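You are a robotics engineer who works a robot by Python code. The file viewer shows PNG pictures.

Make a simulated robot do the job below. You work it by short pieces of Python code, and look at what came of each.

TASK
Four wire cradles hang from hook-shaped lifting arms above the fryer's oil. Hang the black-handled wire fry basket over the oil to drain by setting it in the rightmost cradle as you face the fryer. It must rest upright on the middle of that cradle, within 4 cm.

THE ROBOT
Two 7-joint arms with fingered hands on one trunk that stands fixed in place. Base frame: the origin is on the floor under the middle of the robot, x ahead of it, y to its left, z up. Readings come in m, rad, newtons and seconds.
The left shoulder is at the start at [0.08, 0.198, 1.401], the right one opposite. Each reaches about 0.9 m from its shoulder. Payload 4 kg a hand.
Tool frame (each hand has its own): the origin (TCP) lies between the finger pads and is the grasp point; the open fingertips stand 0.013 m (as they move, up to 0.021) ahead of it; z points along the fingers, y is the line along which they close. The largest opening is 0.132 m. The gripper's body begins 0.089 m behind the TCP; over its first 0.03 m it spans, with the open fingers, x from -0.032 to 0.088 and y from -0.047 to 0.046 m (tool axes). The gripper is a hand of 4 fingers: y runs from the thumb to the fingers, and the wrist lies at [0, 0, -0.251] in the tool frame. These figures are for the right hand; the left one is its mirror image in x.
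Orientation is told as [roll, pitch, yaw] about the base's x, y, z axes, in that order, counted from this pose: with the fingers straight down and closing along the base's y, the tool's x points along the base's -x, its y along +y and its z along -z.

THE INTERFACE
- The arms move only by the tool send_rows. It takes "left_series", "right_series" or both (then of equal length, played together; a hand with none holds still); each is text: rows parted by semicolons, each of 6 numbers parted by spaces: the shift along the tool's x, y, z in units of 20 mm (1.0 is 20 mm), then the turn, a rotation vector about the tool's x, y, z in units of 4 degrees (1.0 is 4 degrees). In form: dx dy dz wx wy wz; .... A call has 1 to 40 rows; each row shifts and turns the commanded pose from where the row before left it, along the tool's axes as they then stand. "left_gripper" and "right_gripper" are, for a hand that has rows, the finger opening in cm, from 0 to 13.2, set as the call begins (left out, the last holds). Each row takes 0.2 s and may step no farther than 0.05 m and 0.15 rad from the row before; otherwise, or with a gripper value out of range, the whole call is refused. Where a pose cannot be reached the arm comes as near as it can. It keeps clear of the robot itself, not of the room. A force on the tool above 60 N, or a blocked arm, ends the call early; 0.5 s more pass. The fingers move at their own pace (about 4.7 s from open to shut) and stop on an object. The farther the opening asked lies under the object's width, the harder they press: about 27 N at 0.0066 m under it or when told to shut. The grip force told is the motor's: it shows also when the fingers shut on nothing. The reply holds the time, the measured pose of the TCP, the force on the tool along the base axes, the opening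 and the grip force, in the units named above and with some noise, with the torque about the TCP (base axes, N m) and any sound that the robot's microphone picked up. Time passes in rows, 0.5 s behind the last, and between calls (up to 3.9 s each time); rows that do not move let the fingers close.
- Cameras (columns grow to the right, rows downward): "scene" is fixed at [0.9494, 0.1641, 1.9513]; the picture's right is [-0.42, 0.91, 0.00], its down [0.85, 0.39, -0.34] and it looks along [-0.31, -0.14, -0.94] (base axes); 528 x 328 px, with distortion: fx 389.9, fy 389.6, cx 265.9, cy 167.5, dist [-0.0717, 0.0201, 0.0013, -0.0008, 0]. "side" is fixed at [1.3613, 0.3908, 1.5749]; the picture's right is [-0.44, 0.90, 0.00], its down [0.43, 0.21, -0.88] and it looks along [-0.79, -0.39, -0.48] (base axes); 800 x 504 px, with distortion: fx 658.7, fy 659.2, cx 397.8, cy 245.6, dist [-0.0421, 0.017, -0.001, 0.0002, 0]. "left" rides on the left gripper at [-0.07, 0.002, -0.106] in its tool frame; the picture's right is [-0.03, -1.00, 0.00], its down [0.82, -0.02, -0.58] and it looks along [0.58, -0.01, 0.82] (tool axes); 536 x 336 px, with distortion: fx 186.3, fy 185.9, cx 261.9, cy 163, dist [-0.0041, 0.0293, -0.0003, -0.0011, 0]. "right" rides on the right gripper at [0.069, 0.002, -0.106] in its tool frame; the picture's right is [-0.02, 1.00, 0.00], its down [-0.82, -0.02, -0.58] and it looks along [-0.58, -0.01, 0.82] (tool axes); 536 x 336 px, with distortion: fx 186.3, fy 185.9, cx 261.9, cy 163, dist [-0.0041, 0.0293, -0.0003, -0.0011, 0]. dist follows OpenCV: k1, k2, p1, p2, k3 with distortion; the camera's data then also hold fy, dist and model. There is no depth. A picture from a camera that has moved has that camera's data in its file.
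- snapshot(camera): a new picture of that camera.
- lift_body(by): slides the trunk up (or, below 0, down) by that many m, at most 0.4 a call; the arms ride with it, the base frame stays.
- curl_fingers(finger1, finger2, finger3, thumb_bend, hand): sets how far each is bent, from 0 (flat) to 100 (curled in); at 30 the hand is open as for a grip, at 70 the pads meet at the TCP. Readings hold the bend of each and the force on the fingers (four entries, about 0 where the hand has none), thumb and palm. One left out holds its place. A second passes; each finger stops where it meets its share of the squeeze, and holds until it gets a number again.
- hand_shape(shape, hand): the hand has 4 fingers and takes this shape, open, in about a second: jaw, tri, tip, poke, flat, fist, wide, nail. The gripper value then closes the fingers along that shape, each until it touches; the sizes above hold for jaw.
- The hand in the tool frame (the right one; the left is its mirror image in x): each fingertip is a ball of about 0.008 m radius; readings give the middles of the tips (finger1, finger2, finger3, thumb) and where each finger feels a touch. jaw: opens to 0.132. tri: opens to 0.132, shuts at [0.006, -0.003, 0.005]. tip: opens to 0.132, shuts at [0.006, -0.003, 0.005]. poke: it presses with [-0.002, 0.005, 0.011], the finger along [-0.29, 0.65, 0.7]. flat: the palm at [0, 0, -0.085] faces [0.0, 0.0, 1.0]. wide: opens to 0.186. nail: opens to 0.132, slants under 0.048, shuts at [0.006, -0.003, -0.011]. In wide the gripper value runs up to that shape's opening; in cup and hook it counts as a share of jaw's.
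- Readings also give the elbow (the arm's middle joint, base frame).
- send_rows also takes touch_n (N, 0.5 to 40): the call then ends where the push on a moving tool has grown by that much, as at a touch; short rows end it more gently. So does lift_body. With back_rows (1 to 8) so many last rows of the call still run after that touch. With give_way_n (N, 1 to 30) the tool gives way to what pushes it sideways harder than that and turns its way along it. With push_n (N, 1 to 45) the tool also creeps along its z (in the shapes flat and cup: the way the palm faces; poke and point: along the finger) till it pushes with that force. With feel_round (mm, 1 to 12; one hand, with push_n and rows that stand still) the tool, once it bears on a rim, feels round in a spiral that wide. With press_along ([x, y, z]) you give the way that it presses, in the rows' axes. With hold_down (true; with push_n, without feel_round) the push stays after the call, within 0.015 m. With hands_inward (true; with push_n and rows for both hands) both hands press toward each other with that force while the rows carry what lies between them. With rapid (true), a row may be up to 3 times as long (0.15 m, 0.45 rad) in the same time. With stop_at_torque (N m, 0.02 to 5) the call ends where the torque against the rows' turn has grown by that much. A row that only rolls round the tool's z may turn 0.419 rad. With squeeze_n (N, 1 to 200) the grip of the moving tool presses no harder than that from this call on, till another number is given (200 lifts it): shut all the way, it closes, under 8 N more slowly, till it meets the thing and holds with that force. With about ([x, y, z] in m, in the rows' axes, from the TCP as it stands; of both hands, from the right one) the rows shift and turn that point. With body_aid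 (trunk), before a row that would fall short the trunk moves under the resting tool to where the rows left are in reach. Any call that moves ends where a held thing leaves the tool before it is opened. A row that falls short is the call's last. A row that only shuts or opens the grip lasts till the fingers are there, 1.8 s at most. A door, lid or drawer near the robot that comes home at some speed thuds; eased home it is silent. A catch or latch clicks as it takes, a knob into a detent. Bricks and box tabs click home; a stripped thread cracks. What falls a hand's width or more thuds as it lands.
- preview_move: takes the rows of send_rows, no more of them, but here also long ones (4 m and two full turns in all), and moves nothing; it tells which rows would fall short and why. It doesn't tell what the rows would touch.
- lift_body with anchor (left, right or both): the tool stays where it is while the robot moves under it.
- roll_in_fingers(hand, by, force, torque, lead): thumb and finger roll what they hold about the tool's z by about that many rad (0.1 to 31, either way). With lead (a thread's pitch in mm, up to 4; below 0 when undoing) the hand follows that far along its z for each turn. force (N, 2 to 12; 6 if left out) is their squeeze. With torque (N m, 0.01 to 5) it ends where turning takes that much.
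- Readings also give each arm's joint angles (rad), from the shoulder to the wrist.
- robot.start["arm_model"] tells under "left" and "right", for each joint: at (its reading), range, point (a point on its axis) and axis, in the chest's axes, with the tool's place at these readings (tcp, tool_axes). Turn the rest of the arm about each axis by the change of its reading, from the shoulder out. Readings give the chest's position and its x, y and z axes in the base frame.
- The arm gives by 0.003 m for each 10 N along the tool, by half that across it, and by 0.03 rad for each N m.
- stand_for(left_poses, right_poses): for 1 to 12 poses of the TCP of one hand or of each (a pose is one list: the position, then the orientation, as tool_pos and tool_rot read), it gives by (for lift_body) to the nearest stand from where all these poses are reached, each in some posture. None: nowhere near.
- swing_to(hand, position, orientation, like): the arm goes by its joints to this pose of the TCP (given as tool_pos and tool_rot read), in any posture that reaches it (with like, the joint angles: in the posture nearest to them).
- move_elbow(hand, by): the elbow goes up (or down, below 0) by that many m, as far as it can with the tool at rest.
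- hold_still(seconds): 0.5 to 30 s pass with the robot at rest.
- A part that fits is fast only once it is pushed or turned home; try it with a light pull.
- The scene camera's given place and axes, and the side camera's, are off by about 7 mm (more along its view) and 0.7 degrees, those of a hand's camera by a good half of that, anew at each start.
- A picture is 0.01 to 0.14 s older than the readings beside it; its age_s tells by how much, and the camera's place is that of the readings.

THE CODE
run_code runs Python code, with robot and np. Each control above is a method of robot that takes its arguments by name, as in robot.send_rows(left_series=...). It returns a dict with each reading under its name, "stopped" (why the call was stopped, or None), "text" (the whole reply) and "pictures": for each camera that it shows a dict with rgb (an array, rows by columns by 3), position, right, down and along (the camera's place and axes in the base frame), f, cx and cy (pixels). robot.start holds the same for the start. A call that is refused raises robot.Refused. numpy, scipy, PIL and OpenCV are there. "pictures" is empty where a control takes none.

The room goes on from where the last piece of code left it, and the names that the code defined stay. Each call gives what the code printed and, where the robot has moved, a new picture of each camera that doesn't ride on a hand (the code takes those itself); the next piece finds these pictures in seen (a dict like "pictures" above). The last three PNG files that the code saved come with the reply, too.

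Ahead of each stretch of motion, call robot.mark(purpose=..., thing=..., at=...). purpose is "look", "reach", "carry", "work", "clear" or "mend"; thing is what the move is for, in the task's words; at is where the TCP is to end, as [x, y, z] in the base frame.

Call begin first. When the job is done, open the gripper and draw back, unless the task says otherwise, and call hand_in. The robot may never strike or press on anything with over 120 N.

Request:
begin()

```text
The code runs in /workdir/runs/start0.
time_s: 0.0
left_tool_pos: [0.5726, 0.2757, 1.2031]
left_tool_rot: [0.0, -0.001, -0.001]
left_contact_force: [-0.2, -0.5, 0.5]
left_ft_torque: [-0.01, 0.0, 0.01]
left_gripper_width: 0.1319
left_gripper_force: 0.1
left_shape: jaw
left_bend: [30.0, 30.0, 30.0, 30.0]
left_finger forces: [0.1, 0.0, 0.0, 0.1, 0.0, 0.1]
left_fingertips: [[-0.0186, 0.0734, 0.0056], [0.0182, 0.0746, 0.0051], [0.0173, -0.074, 0.0046], [-0.0176, -0.0734, 0.0051]]
left_joint angles: [0.157, 0.424, 1.58, 0.037, 1.211, -2.77, 2.625]
left_elbow: [0.2809, 0.2294, 1.3525]
right_tool_pos: [0.5479, -0.2591, 1.1789]
right_tool_rot: [0.0, 0.002, 0.001]
right_contact_force: [-0.4, -0.2, -0.3]
right_ft_torque: [0.0, 0.01, 0.02]
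right_gripper_width: 0.1321
right_gripper_force: 0.0
right_shape: jaw
right_bend: [30.0, 30.0, 30.0, 30.0]
right_finger forces: [0.0, 0.0, 0.1, 0.0, 0.1, 0.0]
right_fingertips: [[0.0178, 0.0747, 0.0047], [-0.0179, 0.0739, 0.0049], [-0.0181, -0.0745, 0.0053], [0.0173, -0.0746, 0.0041]]
right_joint angles: [0.133, 0.19, 1.676, 0.197, 1.845, 2.862, 0.141]
right_elbow: [0.2582, -0.222, 1.3204]
trunk travel left (down, up): [-0.811, 0.029]
chest position: [0.0043, -0.0003, 1.4016]
chest axes: [[1.0, 0.0002, -0.0029], [-0.0002, 1.0, 0.0], [0.0029, 0.0, 1.0]]
at 0 s; pictures: scene, side
```

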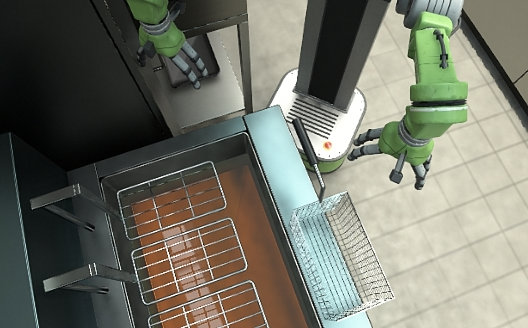

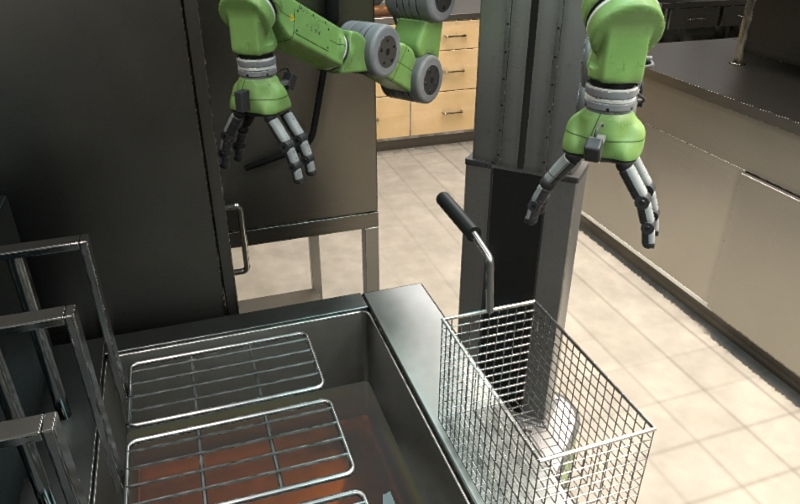

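```python
import cv2, json
from PIL import Image
print(robot.start.keys())
P=robot.start['pictures']
for k,v in P.items():
    print(k,{a:(b if a!='rgb' else b.shape) for a,b in v.items()})
def save(p,name,s=2,crop=None):
    im=p['rgb'] if isinstance(p,dict) else p
    if crop: im=im[crop[1]:crop[3],crop[0]:crop[2]]
    im=cv2.resize(np.ascontiguousarray(im),None,fx=s,fy=s,interpolation=cv2.INTER_CUBIC)
    Image.fromarray(im).save(name)
save(P['scene'],'scene.png',3)
L=robot.snapshot(camera='left'); R=robot.snapshot(camera='right')
print(L.keys())
save(L['pictures']['left'],'left.png',2)
save(R['pictures']['right'],'right.png',2)
print(robot.start['arm_model'])
```

```text
dict_keys(['stopped', 'text', 'time_s', 'left_tool_pos', 'left_tool_rot', 'left_contact_force', 'left_ft_torque', 'left_gripper_width', 'left_gripper_force', 'left_shape', 'left_bend', 'left_finger forces', 'left_fingertips', 'left_joint angles', 'left_elbow', 'right_tool_pos', 'right_tool_rot', 'right_contact_force', 'right_ft_torque', 'right_gripper_width', 'right_gripper_force', 'right_shape', 'right_bend', 'right_finger forces', 'right_fingertips', 'right_joint angles', 'right_elbow', 'trunk travel left (down, up)', 'chest position', 'chest axes', 'pictures', 'arm_model'])
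scene {'position': array([0.9494, 0.1641, 1.9513]), 'right': array([-0.4165,  0.9091,  0.    ]), 'down': array([ 0.8547,  0.3916, -0.3409]), 'along': array([-0.3099, -0.142 , -0.9401]), 'f': 389.9, 'cx': 265.9, 'cy': 167.5, 'fy': 389.6, 'dist': array([-0.0717,  0.0201,  0.0013, -0.0008,  0.    ]), 'model': 'radial', 'age_s': 0.025, 'rgb': (328, 528, 3)}
right {'position': array([ 0.48  , -0.2586,  1.2853]), 'right': array([ 0.026 ,  0.9997, -0.0013]), 'down': array([ 0.8171, -0.0205,  0.5761]), 'along': array([ 0.5758, -0.0161, -0.8174]), 'f': 186.3, 'cx': 261.9, 'cy': 163.0, 'fy': 185.9, 'dist': array([-0.0041,  0.0293, -0.0003, -0.0011,  0.    ]), 'model': 'radial', 'age_s': 0.034, 'rgb': (336, 536, 3)}
left {'position': array([0.6435, 0.2752, 1.31  ]), 'right': array([ 2.550e-02, -9.997e-01, -6.000e-04]), 'down': array([-0.8161, -0.0211,  0.5775]), 'along': array([-0.5773, -0.0143, -0.8163]), 'f': 186.3, 'cx': 261.9, 'cy': 163.0, 'fy': 185.9, 'dist': array([-0.0041,  0.0293, -0.0003, -0.0011,  0.    ]), 'model': 'radial', 'age_s': 0.025, 'rgb': (336, 536, 3)}
side {'position': array([1.3613, 0.3908, 1.5749]), 'right': array([-0.4424,  0.8968,  0.    ]), 'down': array([ 0.4262,  0.2102, -0.8799]), 'along': array([-0.7891, -0.3892, -0.4752]), 'f': 658.7, 'cx': 397.8, 'cy': 245.6, 'fy': 659.2, 'dist': array([-0.0421,  0.017 , -0.001 ,  0.0002,  0.    ]), 'model': 'radial', 'age_s': 0.036, 'rgb': (504, 800, 3)}
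dict_keys(['stopped', 'text', 'taken', 'pictures'])
{'left': {'at': [0.15795, 0.42359, 1.57865, 0.03613, 1.21126, -2.77001, 2.6241], 'range': [[-1.8675, 1.8675], [-1.15192, 2.16421], [-0.45379, 1.65806], [0.03491, 2.56563], [-2.86234, 2.86234], [-2.86234, 2.86234], [-3.00197, 3.00197]], 'point': [[0.0756, 0.1975, 0.1004], [0.0759, 0.1975, 0.0004], [0.1445, 0.2083, -0.1525], [0.28, 0.2299, -0.0492], [0.3821, 0.2462, -0.037], [0.5647, 0.2753, 0.0571], [0.5651, 0.2754, -0.0129]], 'axis': [[-0.0029, 0.0, 1.0], [0.1573, -0.9876, 0.0004], [0.1573, -0.9876, 0.0004], [0.1573, -0.9876, 0.0004], [-0.8802, -0.1404, -0.4534], [-0.7553, -0.4286, 0.4958], [-0.0055, -0.0006, 1.0]], 'slides': [False, False, False, False, False, False, False], 'tcp': [0.5661, 0.2755, -0.1943], 'tool_axes': [[-1.0, 0.0001, -0.0055], [0.0001, 1.0, 0.0006], [0.0055, 0.0006, -1.0]]}, 'right': {'at': [0.13334, 0.19076, 1.67517, 0.1967, 1.84516, 2.86234, 0.14067], 'range': [[-1.8675, 1.8675], [-1.15192, 2.16421], [-0.45379, 1.65806], [0.03491, 2.56563], [-2.86234, 2.86234], [-2.86234, 2.86234], [-3.00197, 3.00197]], 'point': [[0.0756, -0.1976, 0.1004], [0.0759, -0.1976, 0.0004], [0.108, -0.2018, -0.1644], [0.2566, -0.2218, -0.0807], [0.3587, -0.2355, -0.066], [0.5397, -0.2598, 0.0325], [0.54, -0.2598, -0.0375]], 'axis': [[0.0029, 0.0, -1.0], [-0.1329, -0.9911, -0.0004], [-0.1329, -0.9911, -0.0004], [-0.1329, -0.9911, -0.0004], [0.8722, -0.1172, 0.4748], [0.8598, 0.1215, -0.496], [0.0048, 0.0, -1.0]], 'slides': [False, False, False, False, False, False, False], 'tcp': [0.5409, -0.2598, -0.2189], 'tool_axes': [[-1.0, -0.0002, -0.0048], [-0.0002, 1.0, 0.0], [0.0048, 0.0, -1.0]]}}
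at 0 s; pictures: scene.png, left.png, right.png
```

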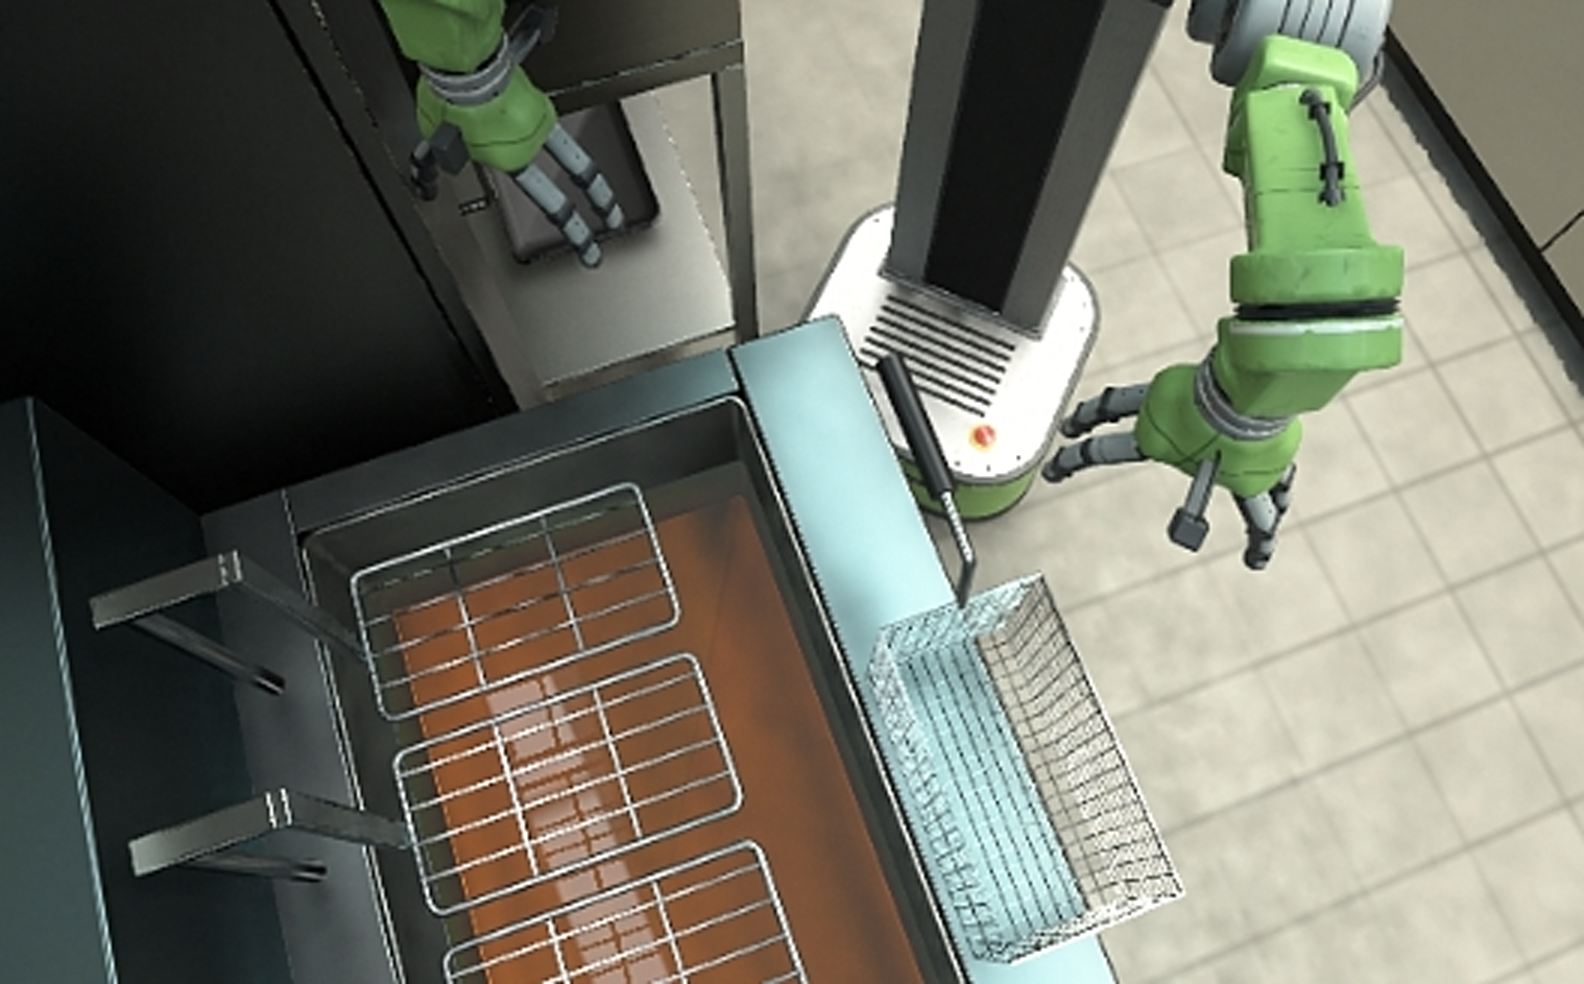

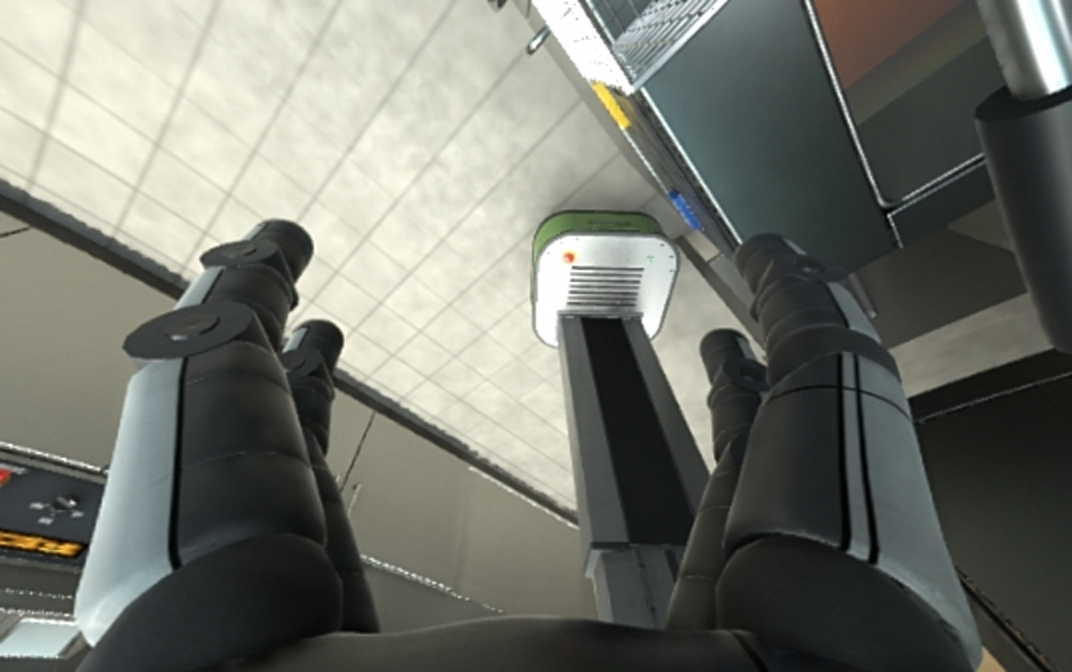

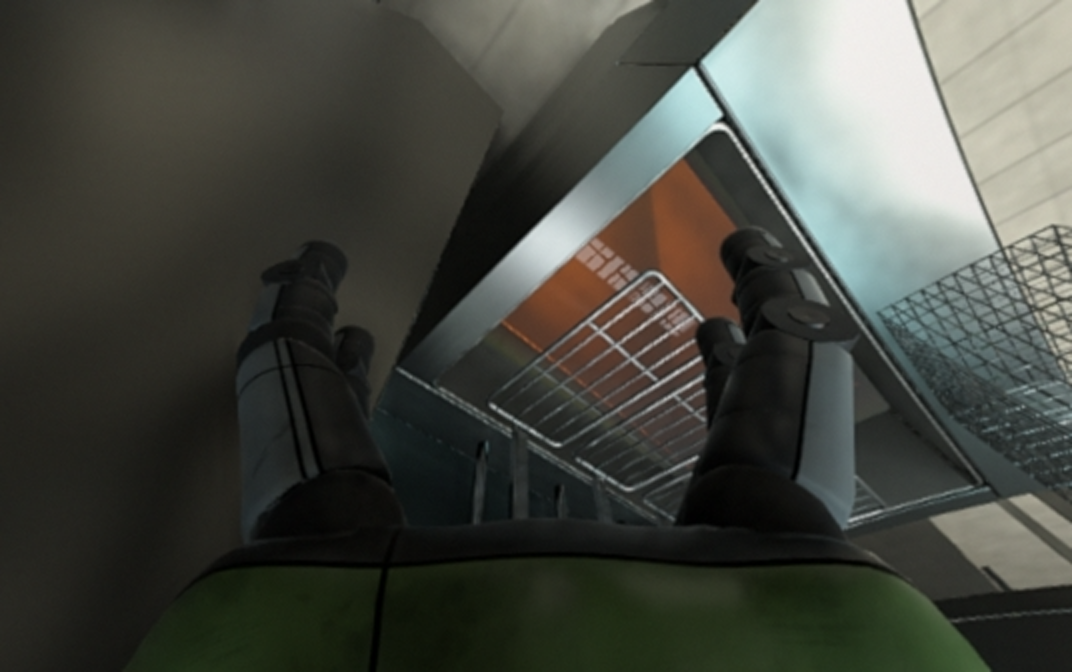

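```python
save(P['side'],'side.png',2)
save(P['side'],'side_b.png',4,(400,170,700,504))
save(P['scene'],'scene_b.png',6,(260,100,420,328))
```

```text
at 0 s; pictures: side.png, side_b.png, scene_b.png
```

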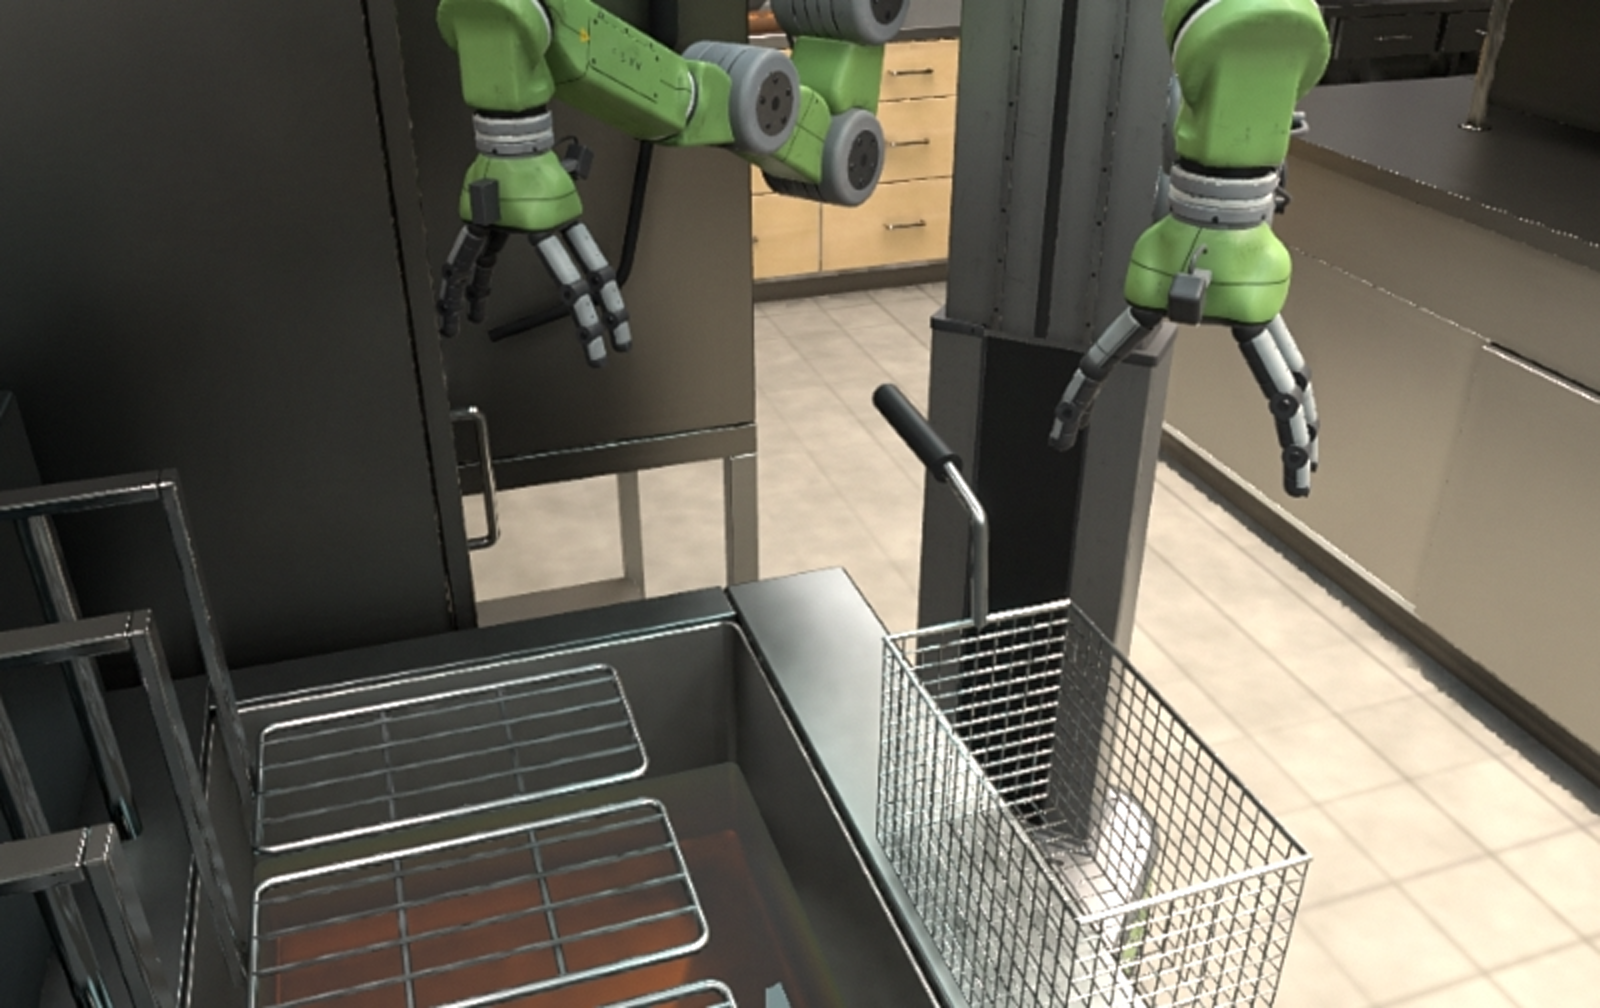

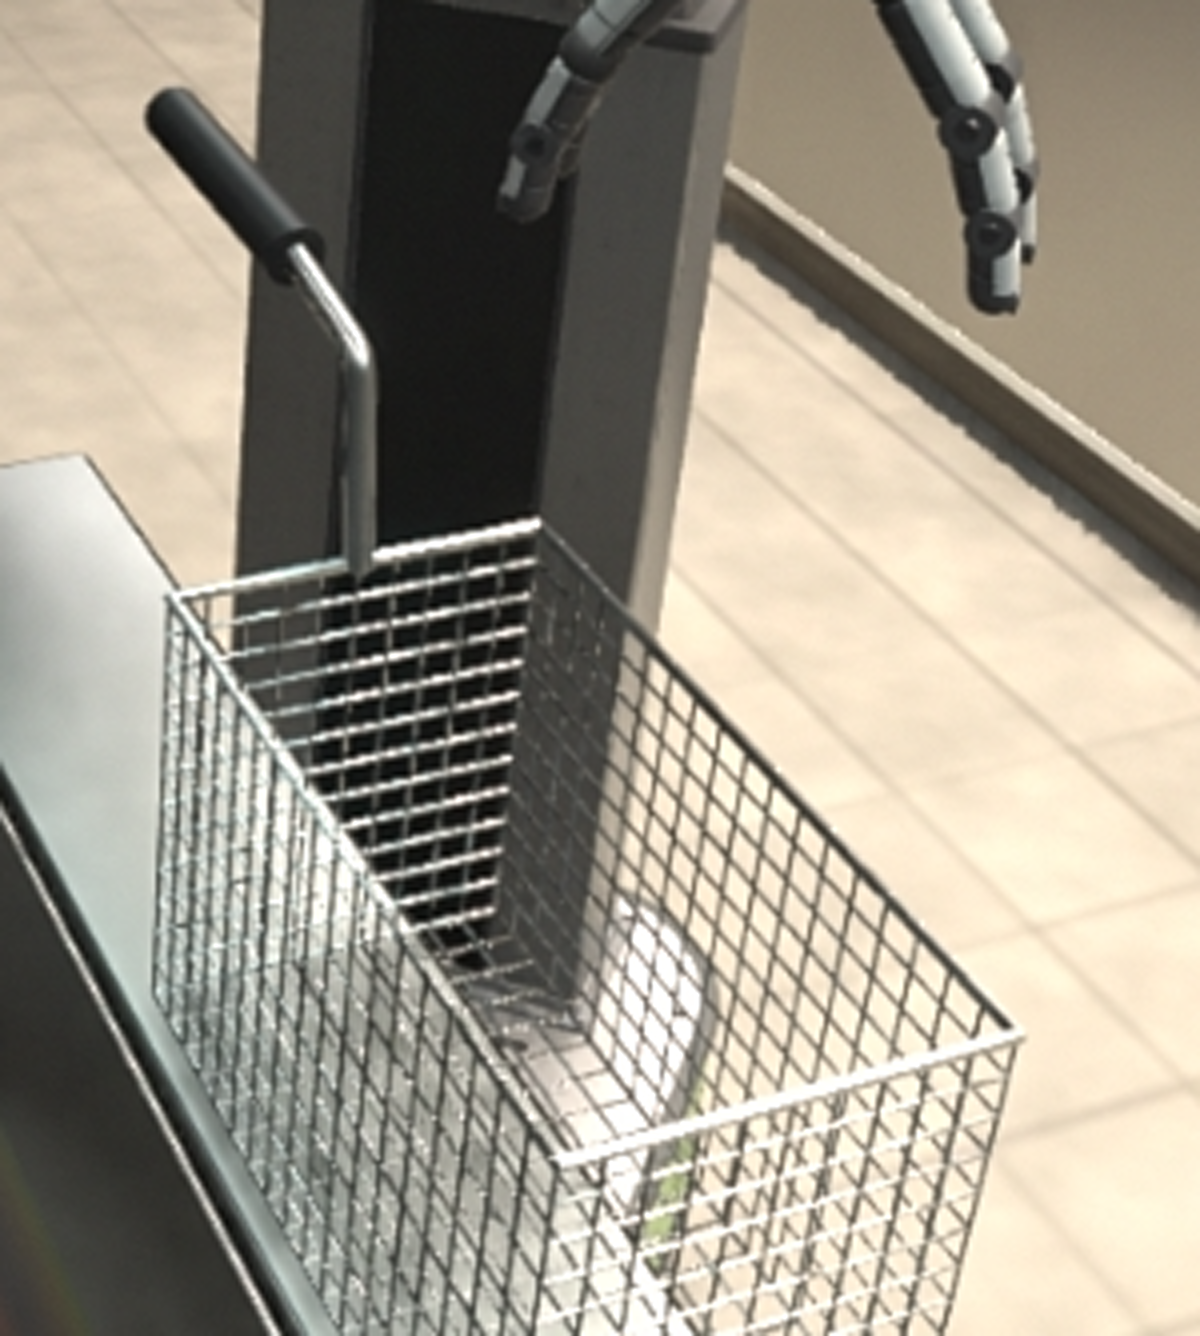

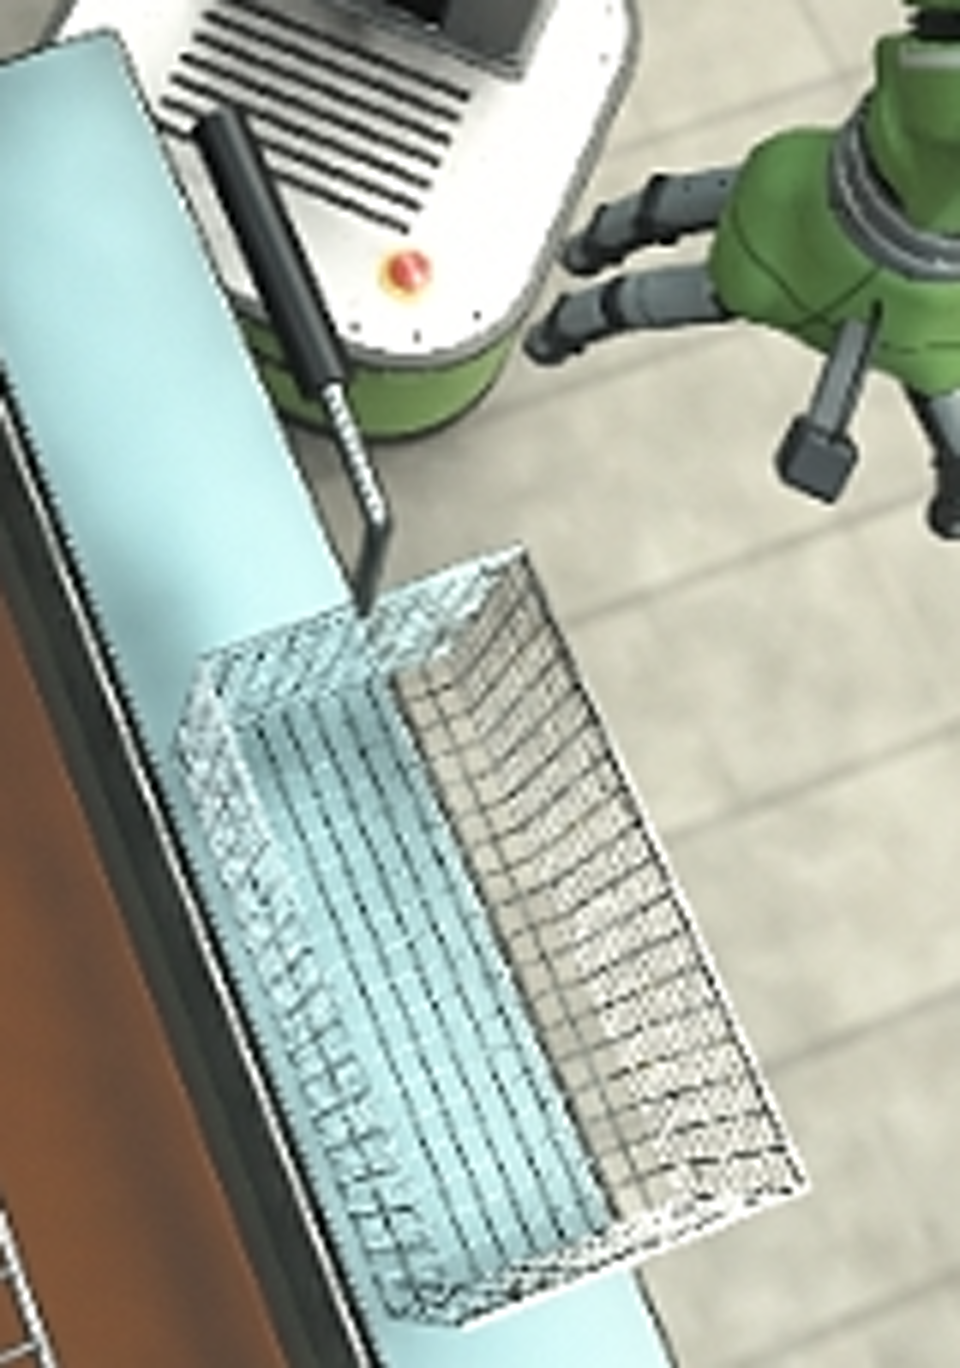

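```python
np.set_printoptions(precision=4,suppress=True,linewidth=150)
def Kof(p): return np.array([[p['f'],0,p['cx']],[0,p.get('fy',p['f']),p['cy']],[0,0,1.]])
def Rof(p): return np.stack([p['right'],p['down'],p['along']],1)
def ray(p,uv):
    n=cv2.undistortPoints(np.array([[uv]],float),Kof(p),np.array(p['dist'],float))[0,0]
    d=Rof(p)@np.array([n[0],n[1],1.]); return np.array(p['position'],float),d/np.linalg.norm(d)
def proj(p,X):
    X=np.atleast_2d(np.array(X,float)); Xc=(X-p['position'])@Rof(p)
    return cv2.projectPoints(Xc,np.zeros(3),np.zeros(3),Kof(p),np.array(p['dist'],float))[0][:,0]
def tri(*obs):
    A=np.zeros((3,3));b=np.zeros(3);rs=[]
    for p,uv in obs:
        o,d=ray(p,uv);M=np.eye(3)-np.outer(d,d);A+=M;b+=M@o;rs.append((o,M))
    X=np.linalg.solve(A,b);return X,[round(float(np.linalg.norm(M@(X-o))),4) for o,M in rs]
def onz(p,uv,z):
    o,d=ray(p,uv);return o+d*(z-o[2])/d[2]
def un(uv,s,c=(0,0)): return ((uv[0]+.5)/s-.5+c[0],(uv[1]+.5)/s-.5+c[1])
S,D=P['scene'],P['side']
sb=lambda u,v:un((u,v),6,(260,100)); db=lambda u,v:un((u,v),4,(400,170))
s3=lambda u,v:un((u,v),3); d2=lambda u,v:un((u,v),2)
pts={'h_end':(sb(215,118),db(168,108)),'h_front':(sb(325,380),db(297,255)),'bend':(sb(380,520),db(360,355)),'root':(sb(364,612),db(361,567)),
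'rimA':(sb(203,658),db(172,597)),'rimB':(sb(524,546),db(540,522)),'rimC':(sb(808,1190),db(1022,1036)),'rimD':(sb(458,1326),db(560,1161)),
'ledge_out':(s3(836,315),d2(843,567)),'ledge_in':(s3(728,349),d2(727,588)),
'c1_fr':(s3(637,484),d2(612,666)),'c1_fl':(s3(680,622),d2(646,772)),'c1_bl':(s3(386,718),d2(258,851)),'c1_br':(s3(353,576),d2(263,730)),
'c2_fr':(s3(694,654),d2(660,801)),'c2_fl':(s3(742,806),d2(706,944)),'c2_br':(s3(396,760),d2(259,884)),
'hook1':(s3(233,552),d2(168,470)),'hook2':(s3(281,790),d2(143,612)),
}
X={}
for k,(a,b) in pts.items():
    X[k],e=tri((S,a),(D,b));print(k,X[k],e)
```

```text
h_end [0.569  0.0648 1.1919] [0.004, 0.004]
h_front [0.6433 0.1403 1.1847] [0.0052, 0.0052]
bend [0.6802 0.1762 1.1755] [0.0043, 0.0043]
root [0.6923 0.1852 1.1071] [0.0047, 0.0047]
rimA [0.7331 0.1376 1.1066] [0.0049, 0.0049]
rimB [0.6443 0.23   1.1087] [0.0039, 0.0039]
rimC [0.822  0.4023 1.1117] [0.0037, 0.0037]
rimD [0.9117 0.3093 1.1117] [0.0056, 0.0056]
ledge_out [ 0.4186 -0.0325  0.9383] [0.0058, 0.0058]
ledge_in [ 0.4956 -0.1124  0.9372] [0.0063, 0.0063]
c1_fr [ 0.6629 -0.1231  0.9566] [0.0056, 0.0056]
c1_fl [ 0.7626 -0.029   0.9596] [0.0056, 0.0056]
c1_bl [ 0.9421 -0.2208  0.9557] [0.0065, 0.0065]
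c1_br [ 0.8458 -0.315   0.9547] [0.0061, 0.0061]
c2_fr [ 0.7826 -0.0055  0.958 ] [0.0057, 0.0057]
c2_fl [0.8816 0.0876 0.9608] [0.0055, 0.0055]
c2_br [ 0.9686 -0.1915  0.9627] [0.0071, 0.0071]
hook1 [ 0.8918 -0.2802  1.2031] [0.0047, 0.0047]
hook2 [ 1.0111 -0.1618  1.2039] [0.0057, 0.0057]
at 0 s; pictures: none, as the robot has not moved
```

```python
from scipy.spatial.transform import Rotation as Rot
R0=np.diag([-1.,1,-1])
def Rtool(rpy): return Rot.from_euler('xyz',rpy).as_matrix()@R0
def rpy_of(Rm): return Rot.from_matrix(Rm@R0.T).as_euler('xyz')
st=robot.start
def tips(r,h): return np.array(r[h+'_tool_pos'])+np.array(r[h+'_fingertips'])@Rtool(r[h+'_tool_rot']).T
def view(p,crop,s,pts3=None,lines=None,gamma=1.0,grid=False):
    im=p['rgb'][crop[1]:crop[3],crop[0]:crop[2]]
    im=(255*(im/255.)**gamma).astype(np.uint8)
    im=cv2.resize(np.ascontiguousarray(im),None,fx=s,fy=s,interpolation=cv2.INTER_CUBIC)
    f=lambda uv:tuple(int(round((uv[i]-crop[i]+.5)*s-.5)) for i in (0,1))
    if pts3 is not None:
        for uv in proj(p,pts3): cv2.circle(im,f(uv),3,(255,0,0),-1)
    if lines is not None:
        for a,b in lines:
            q=proj(p,np.linspace(a,b,8))
            for i in range(7): cv2.line(im,f(q[i]),f(q[i+1]),(255,0,255),1,cv2.LINE_AA)
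    return im
def sv(im,n): Image.fromarray(im).save(n)
T=np.vstack([tips(st,'left'),tips(st,'right')])
print(T);print(proj(S,T));print(proj(D,T))
sv(np.hstack([view(S,(335,115,445,200),8,T,gamma=.7),view(S,(120,15,230,100),8,T,gamma=.5)]),'a.png')
sv(view(D,(505,130,685,260),8,T,gamma=.7),'b.png')
sv(view(D,(200,80,340,200),8,T,gamma=.55),'c.png')
```

```text
[[ 0.5913  0.3491  1.1975]
 [ 0.5545  0.3503  1.198 ]
 [ 0.5552  0.2017  1.1985]
 [ 0.5901  0.2023  1.198 ]
 [ 0.53   -0.1844  1.1742]
 [ 0.5657 -0.1852  1.174 ]
 [ 0.5661 -0.3336  1.1736]
 [ 0.5307 -0.3337  1.1748]]
[[419.9977 178.8994]
 [425.6678 163.8509]
 [359.204  136.7272]
 [353.8025 150.6948]
 [205.3599  69.7088]
 [197.8928  81.5258]
 [143.3856  60.0146]
 [150.7808  48.4974]]
[[645.1437 241.5112]
 [650.3625 229.1648]
 [536.2168 206.9972]
 [529.2657 217.5336]
 [306.7623 170.1162]
 [293.9565 177.7762]
 [220.1214 163.1058]
 [233.4268 155.6255]]
at 0 s; pictures: a.png, b.png, c.png
```

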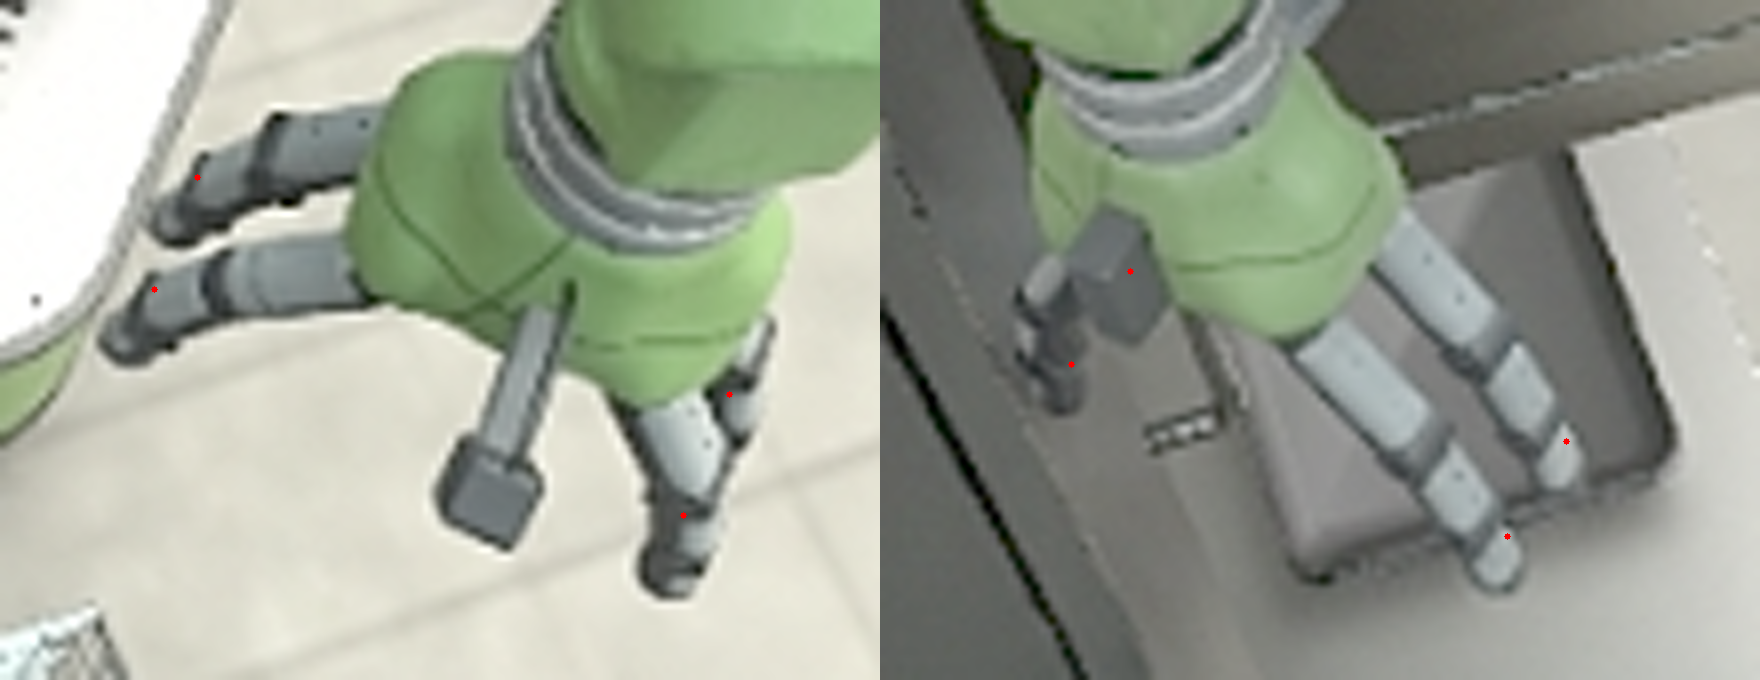

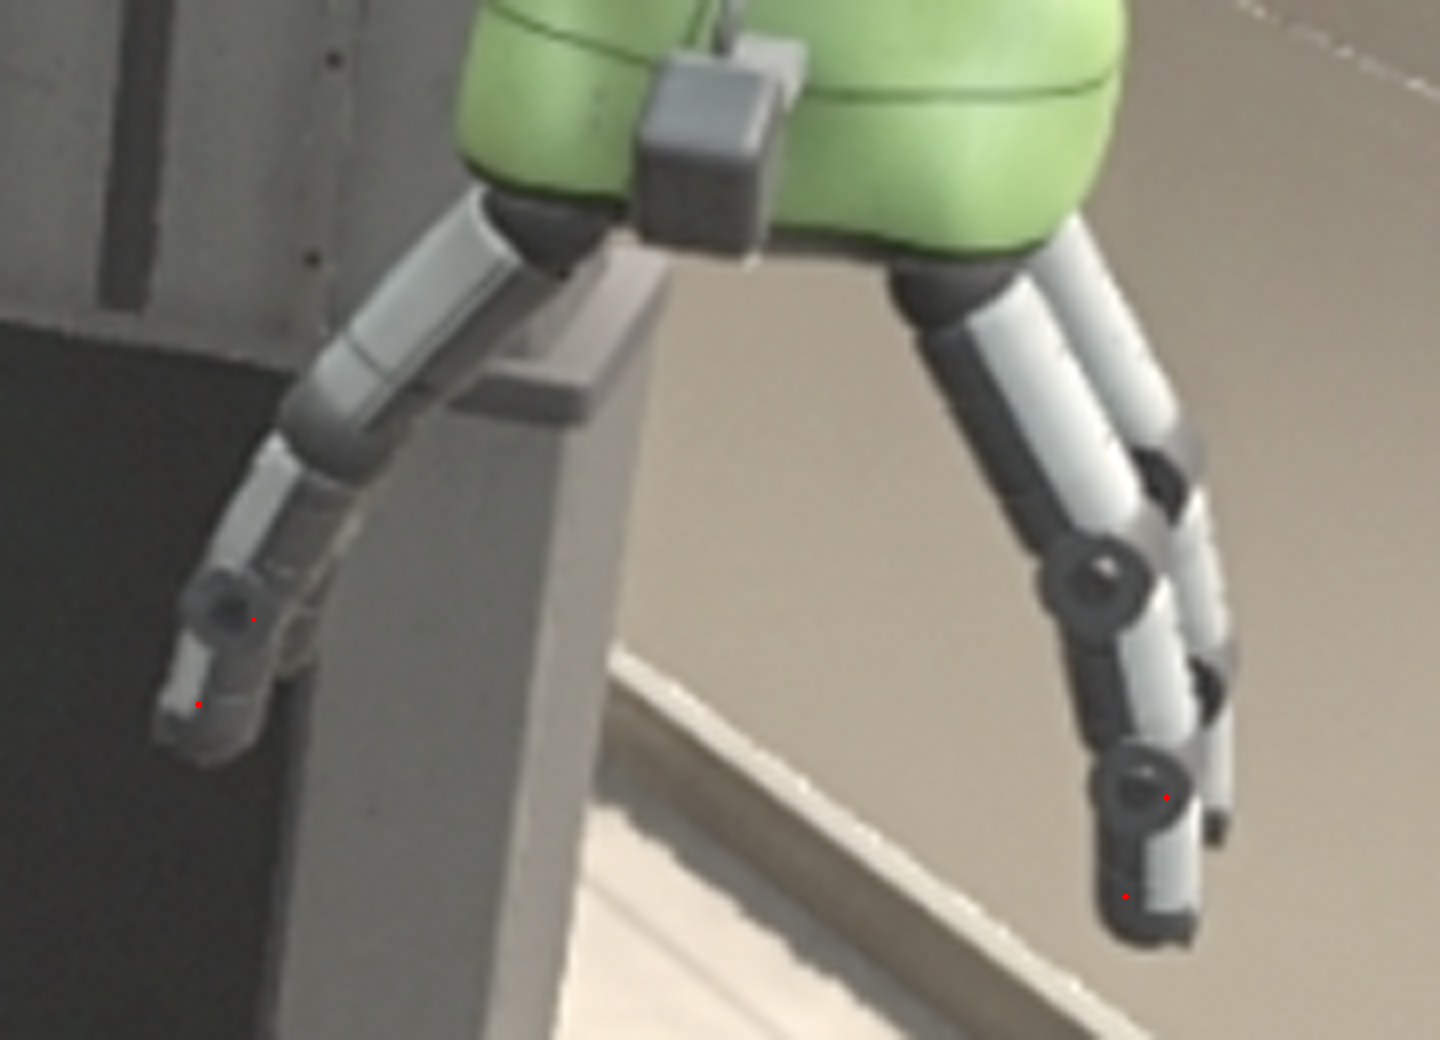

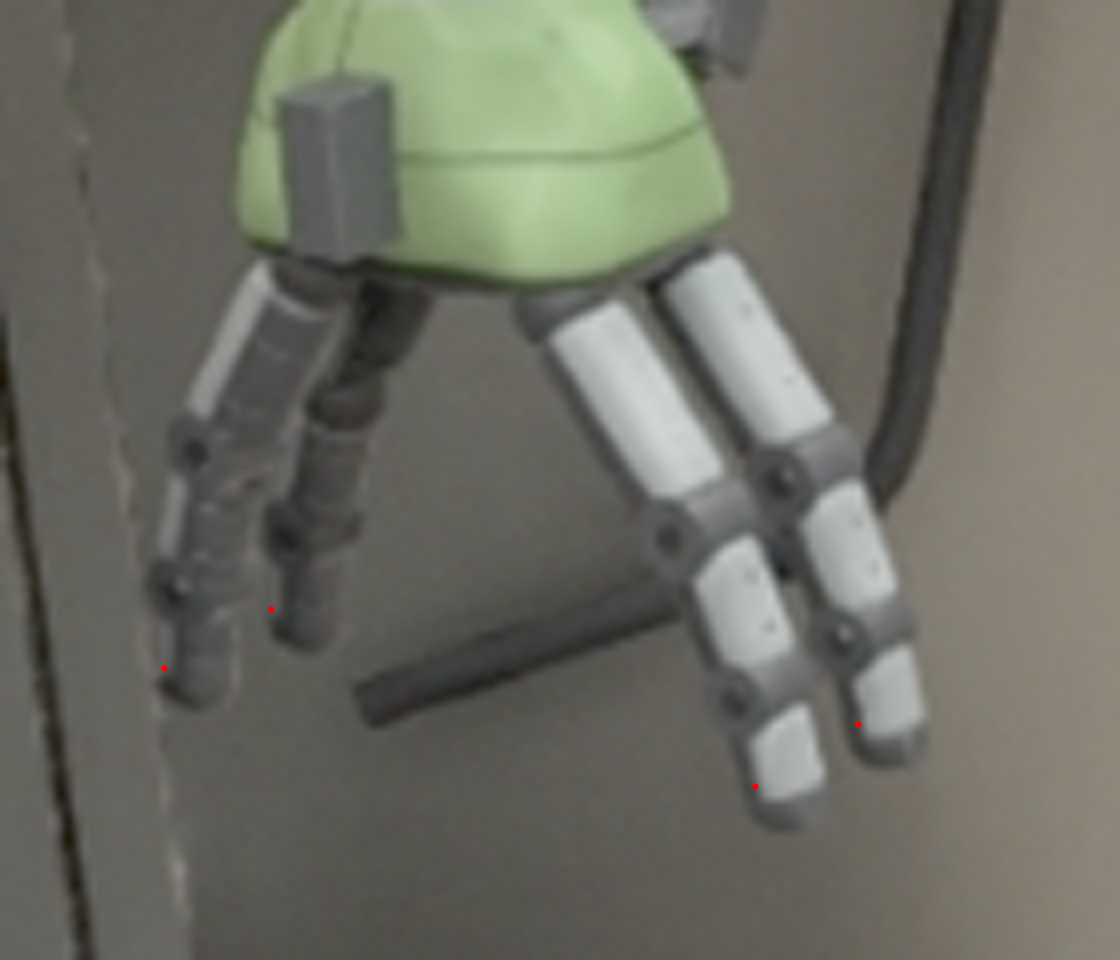

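```python
def avg(cam,n=4):
    ps=[robot.snapshot(camera=cam)['pictures'][cam] for _ in range(n)]
    p=dict(ps[-1]);p['rgb']=np.mean([q['rgb'] for q in ps],0).round().astype(np.uint8)
    for k in ('position','right','down','along'): p[k]=np.mean([q[k] for q in ps],0)
    return p
S,D,Lc,Rc=avg('scene'),avg('side'),avg('left'),avg('right')
sv(view(S,(100,150,260,310),7,gamma=.8),'a.png')
sv(view(D,(100,320,370,504),6,gamma=.8),'b.png')
sv(view(Rc,(220,20,400,270),5,gamma=.7),'c.png')
```

```text
at 0 s; pictures: a.png, b.png, c.png
```

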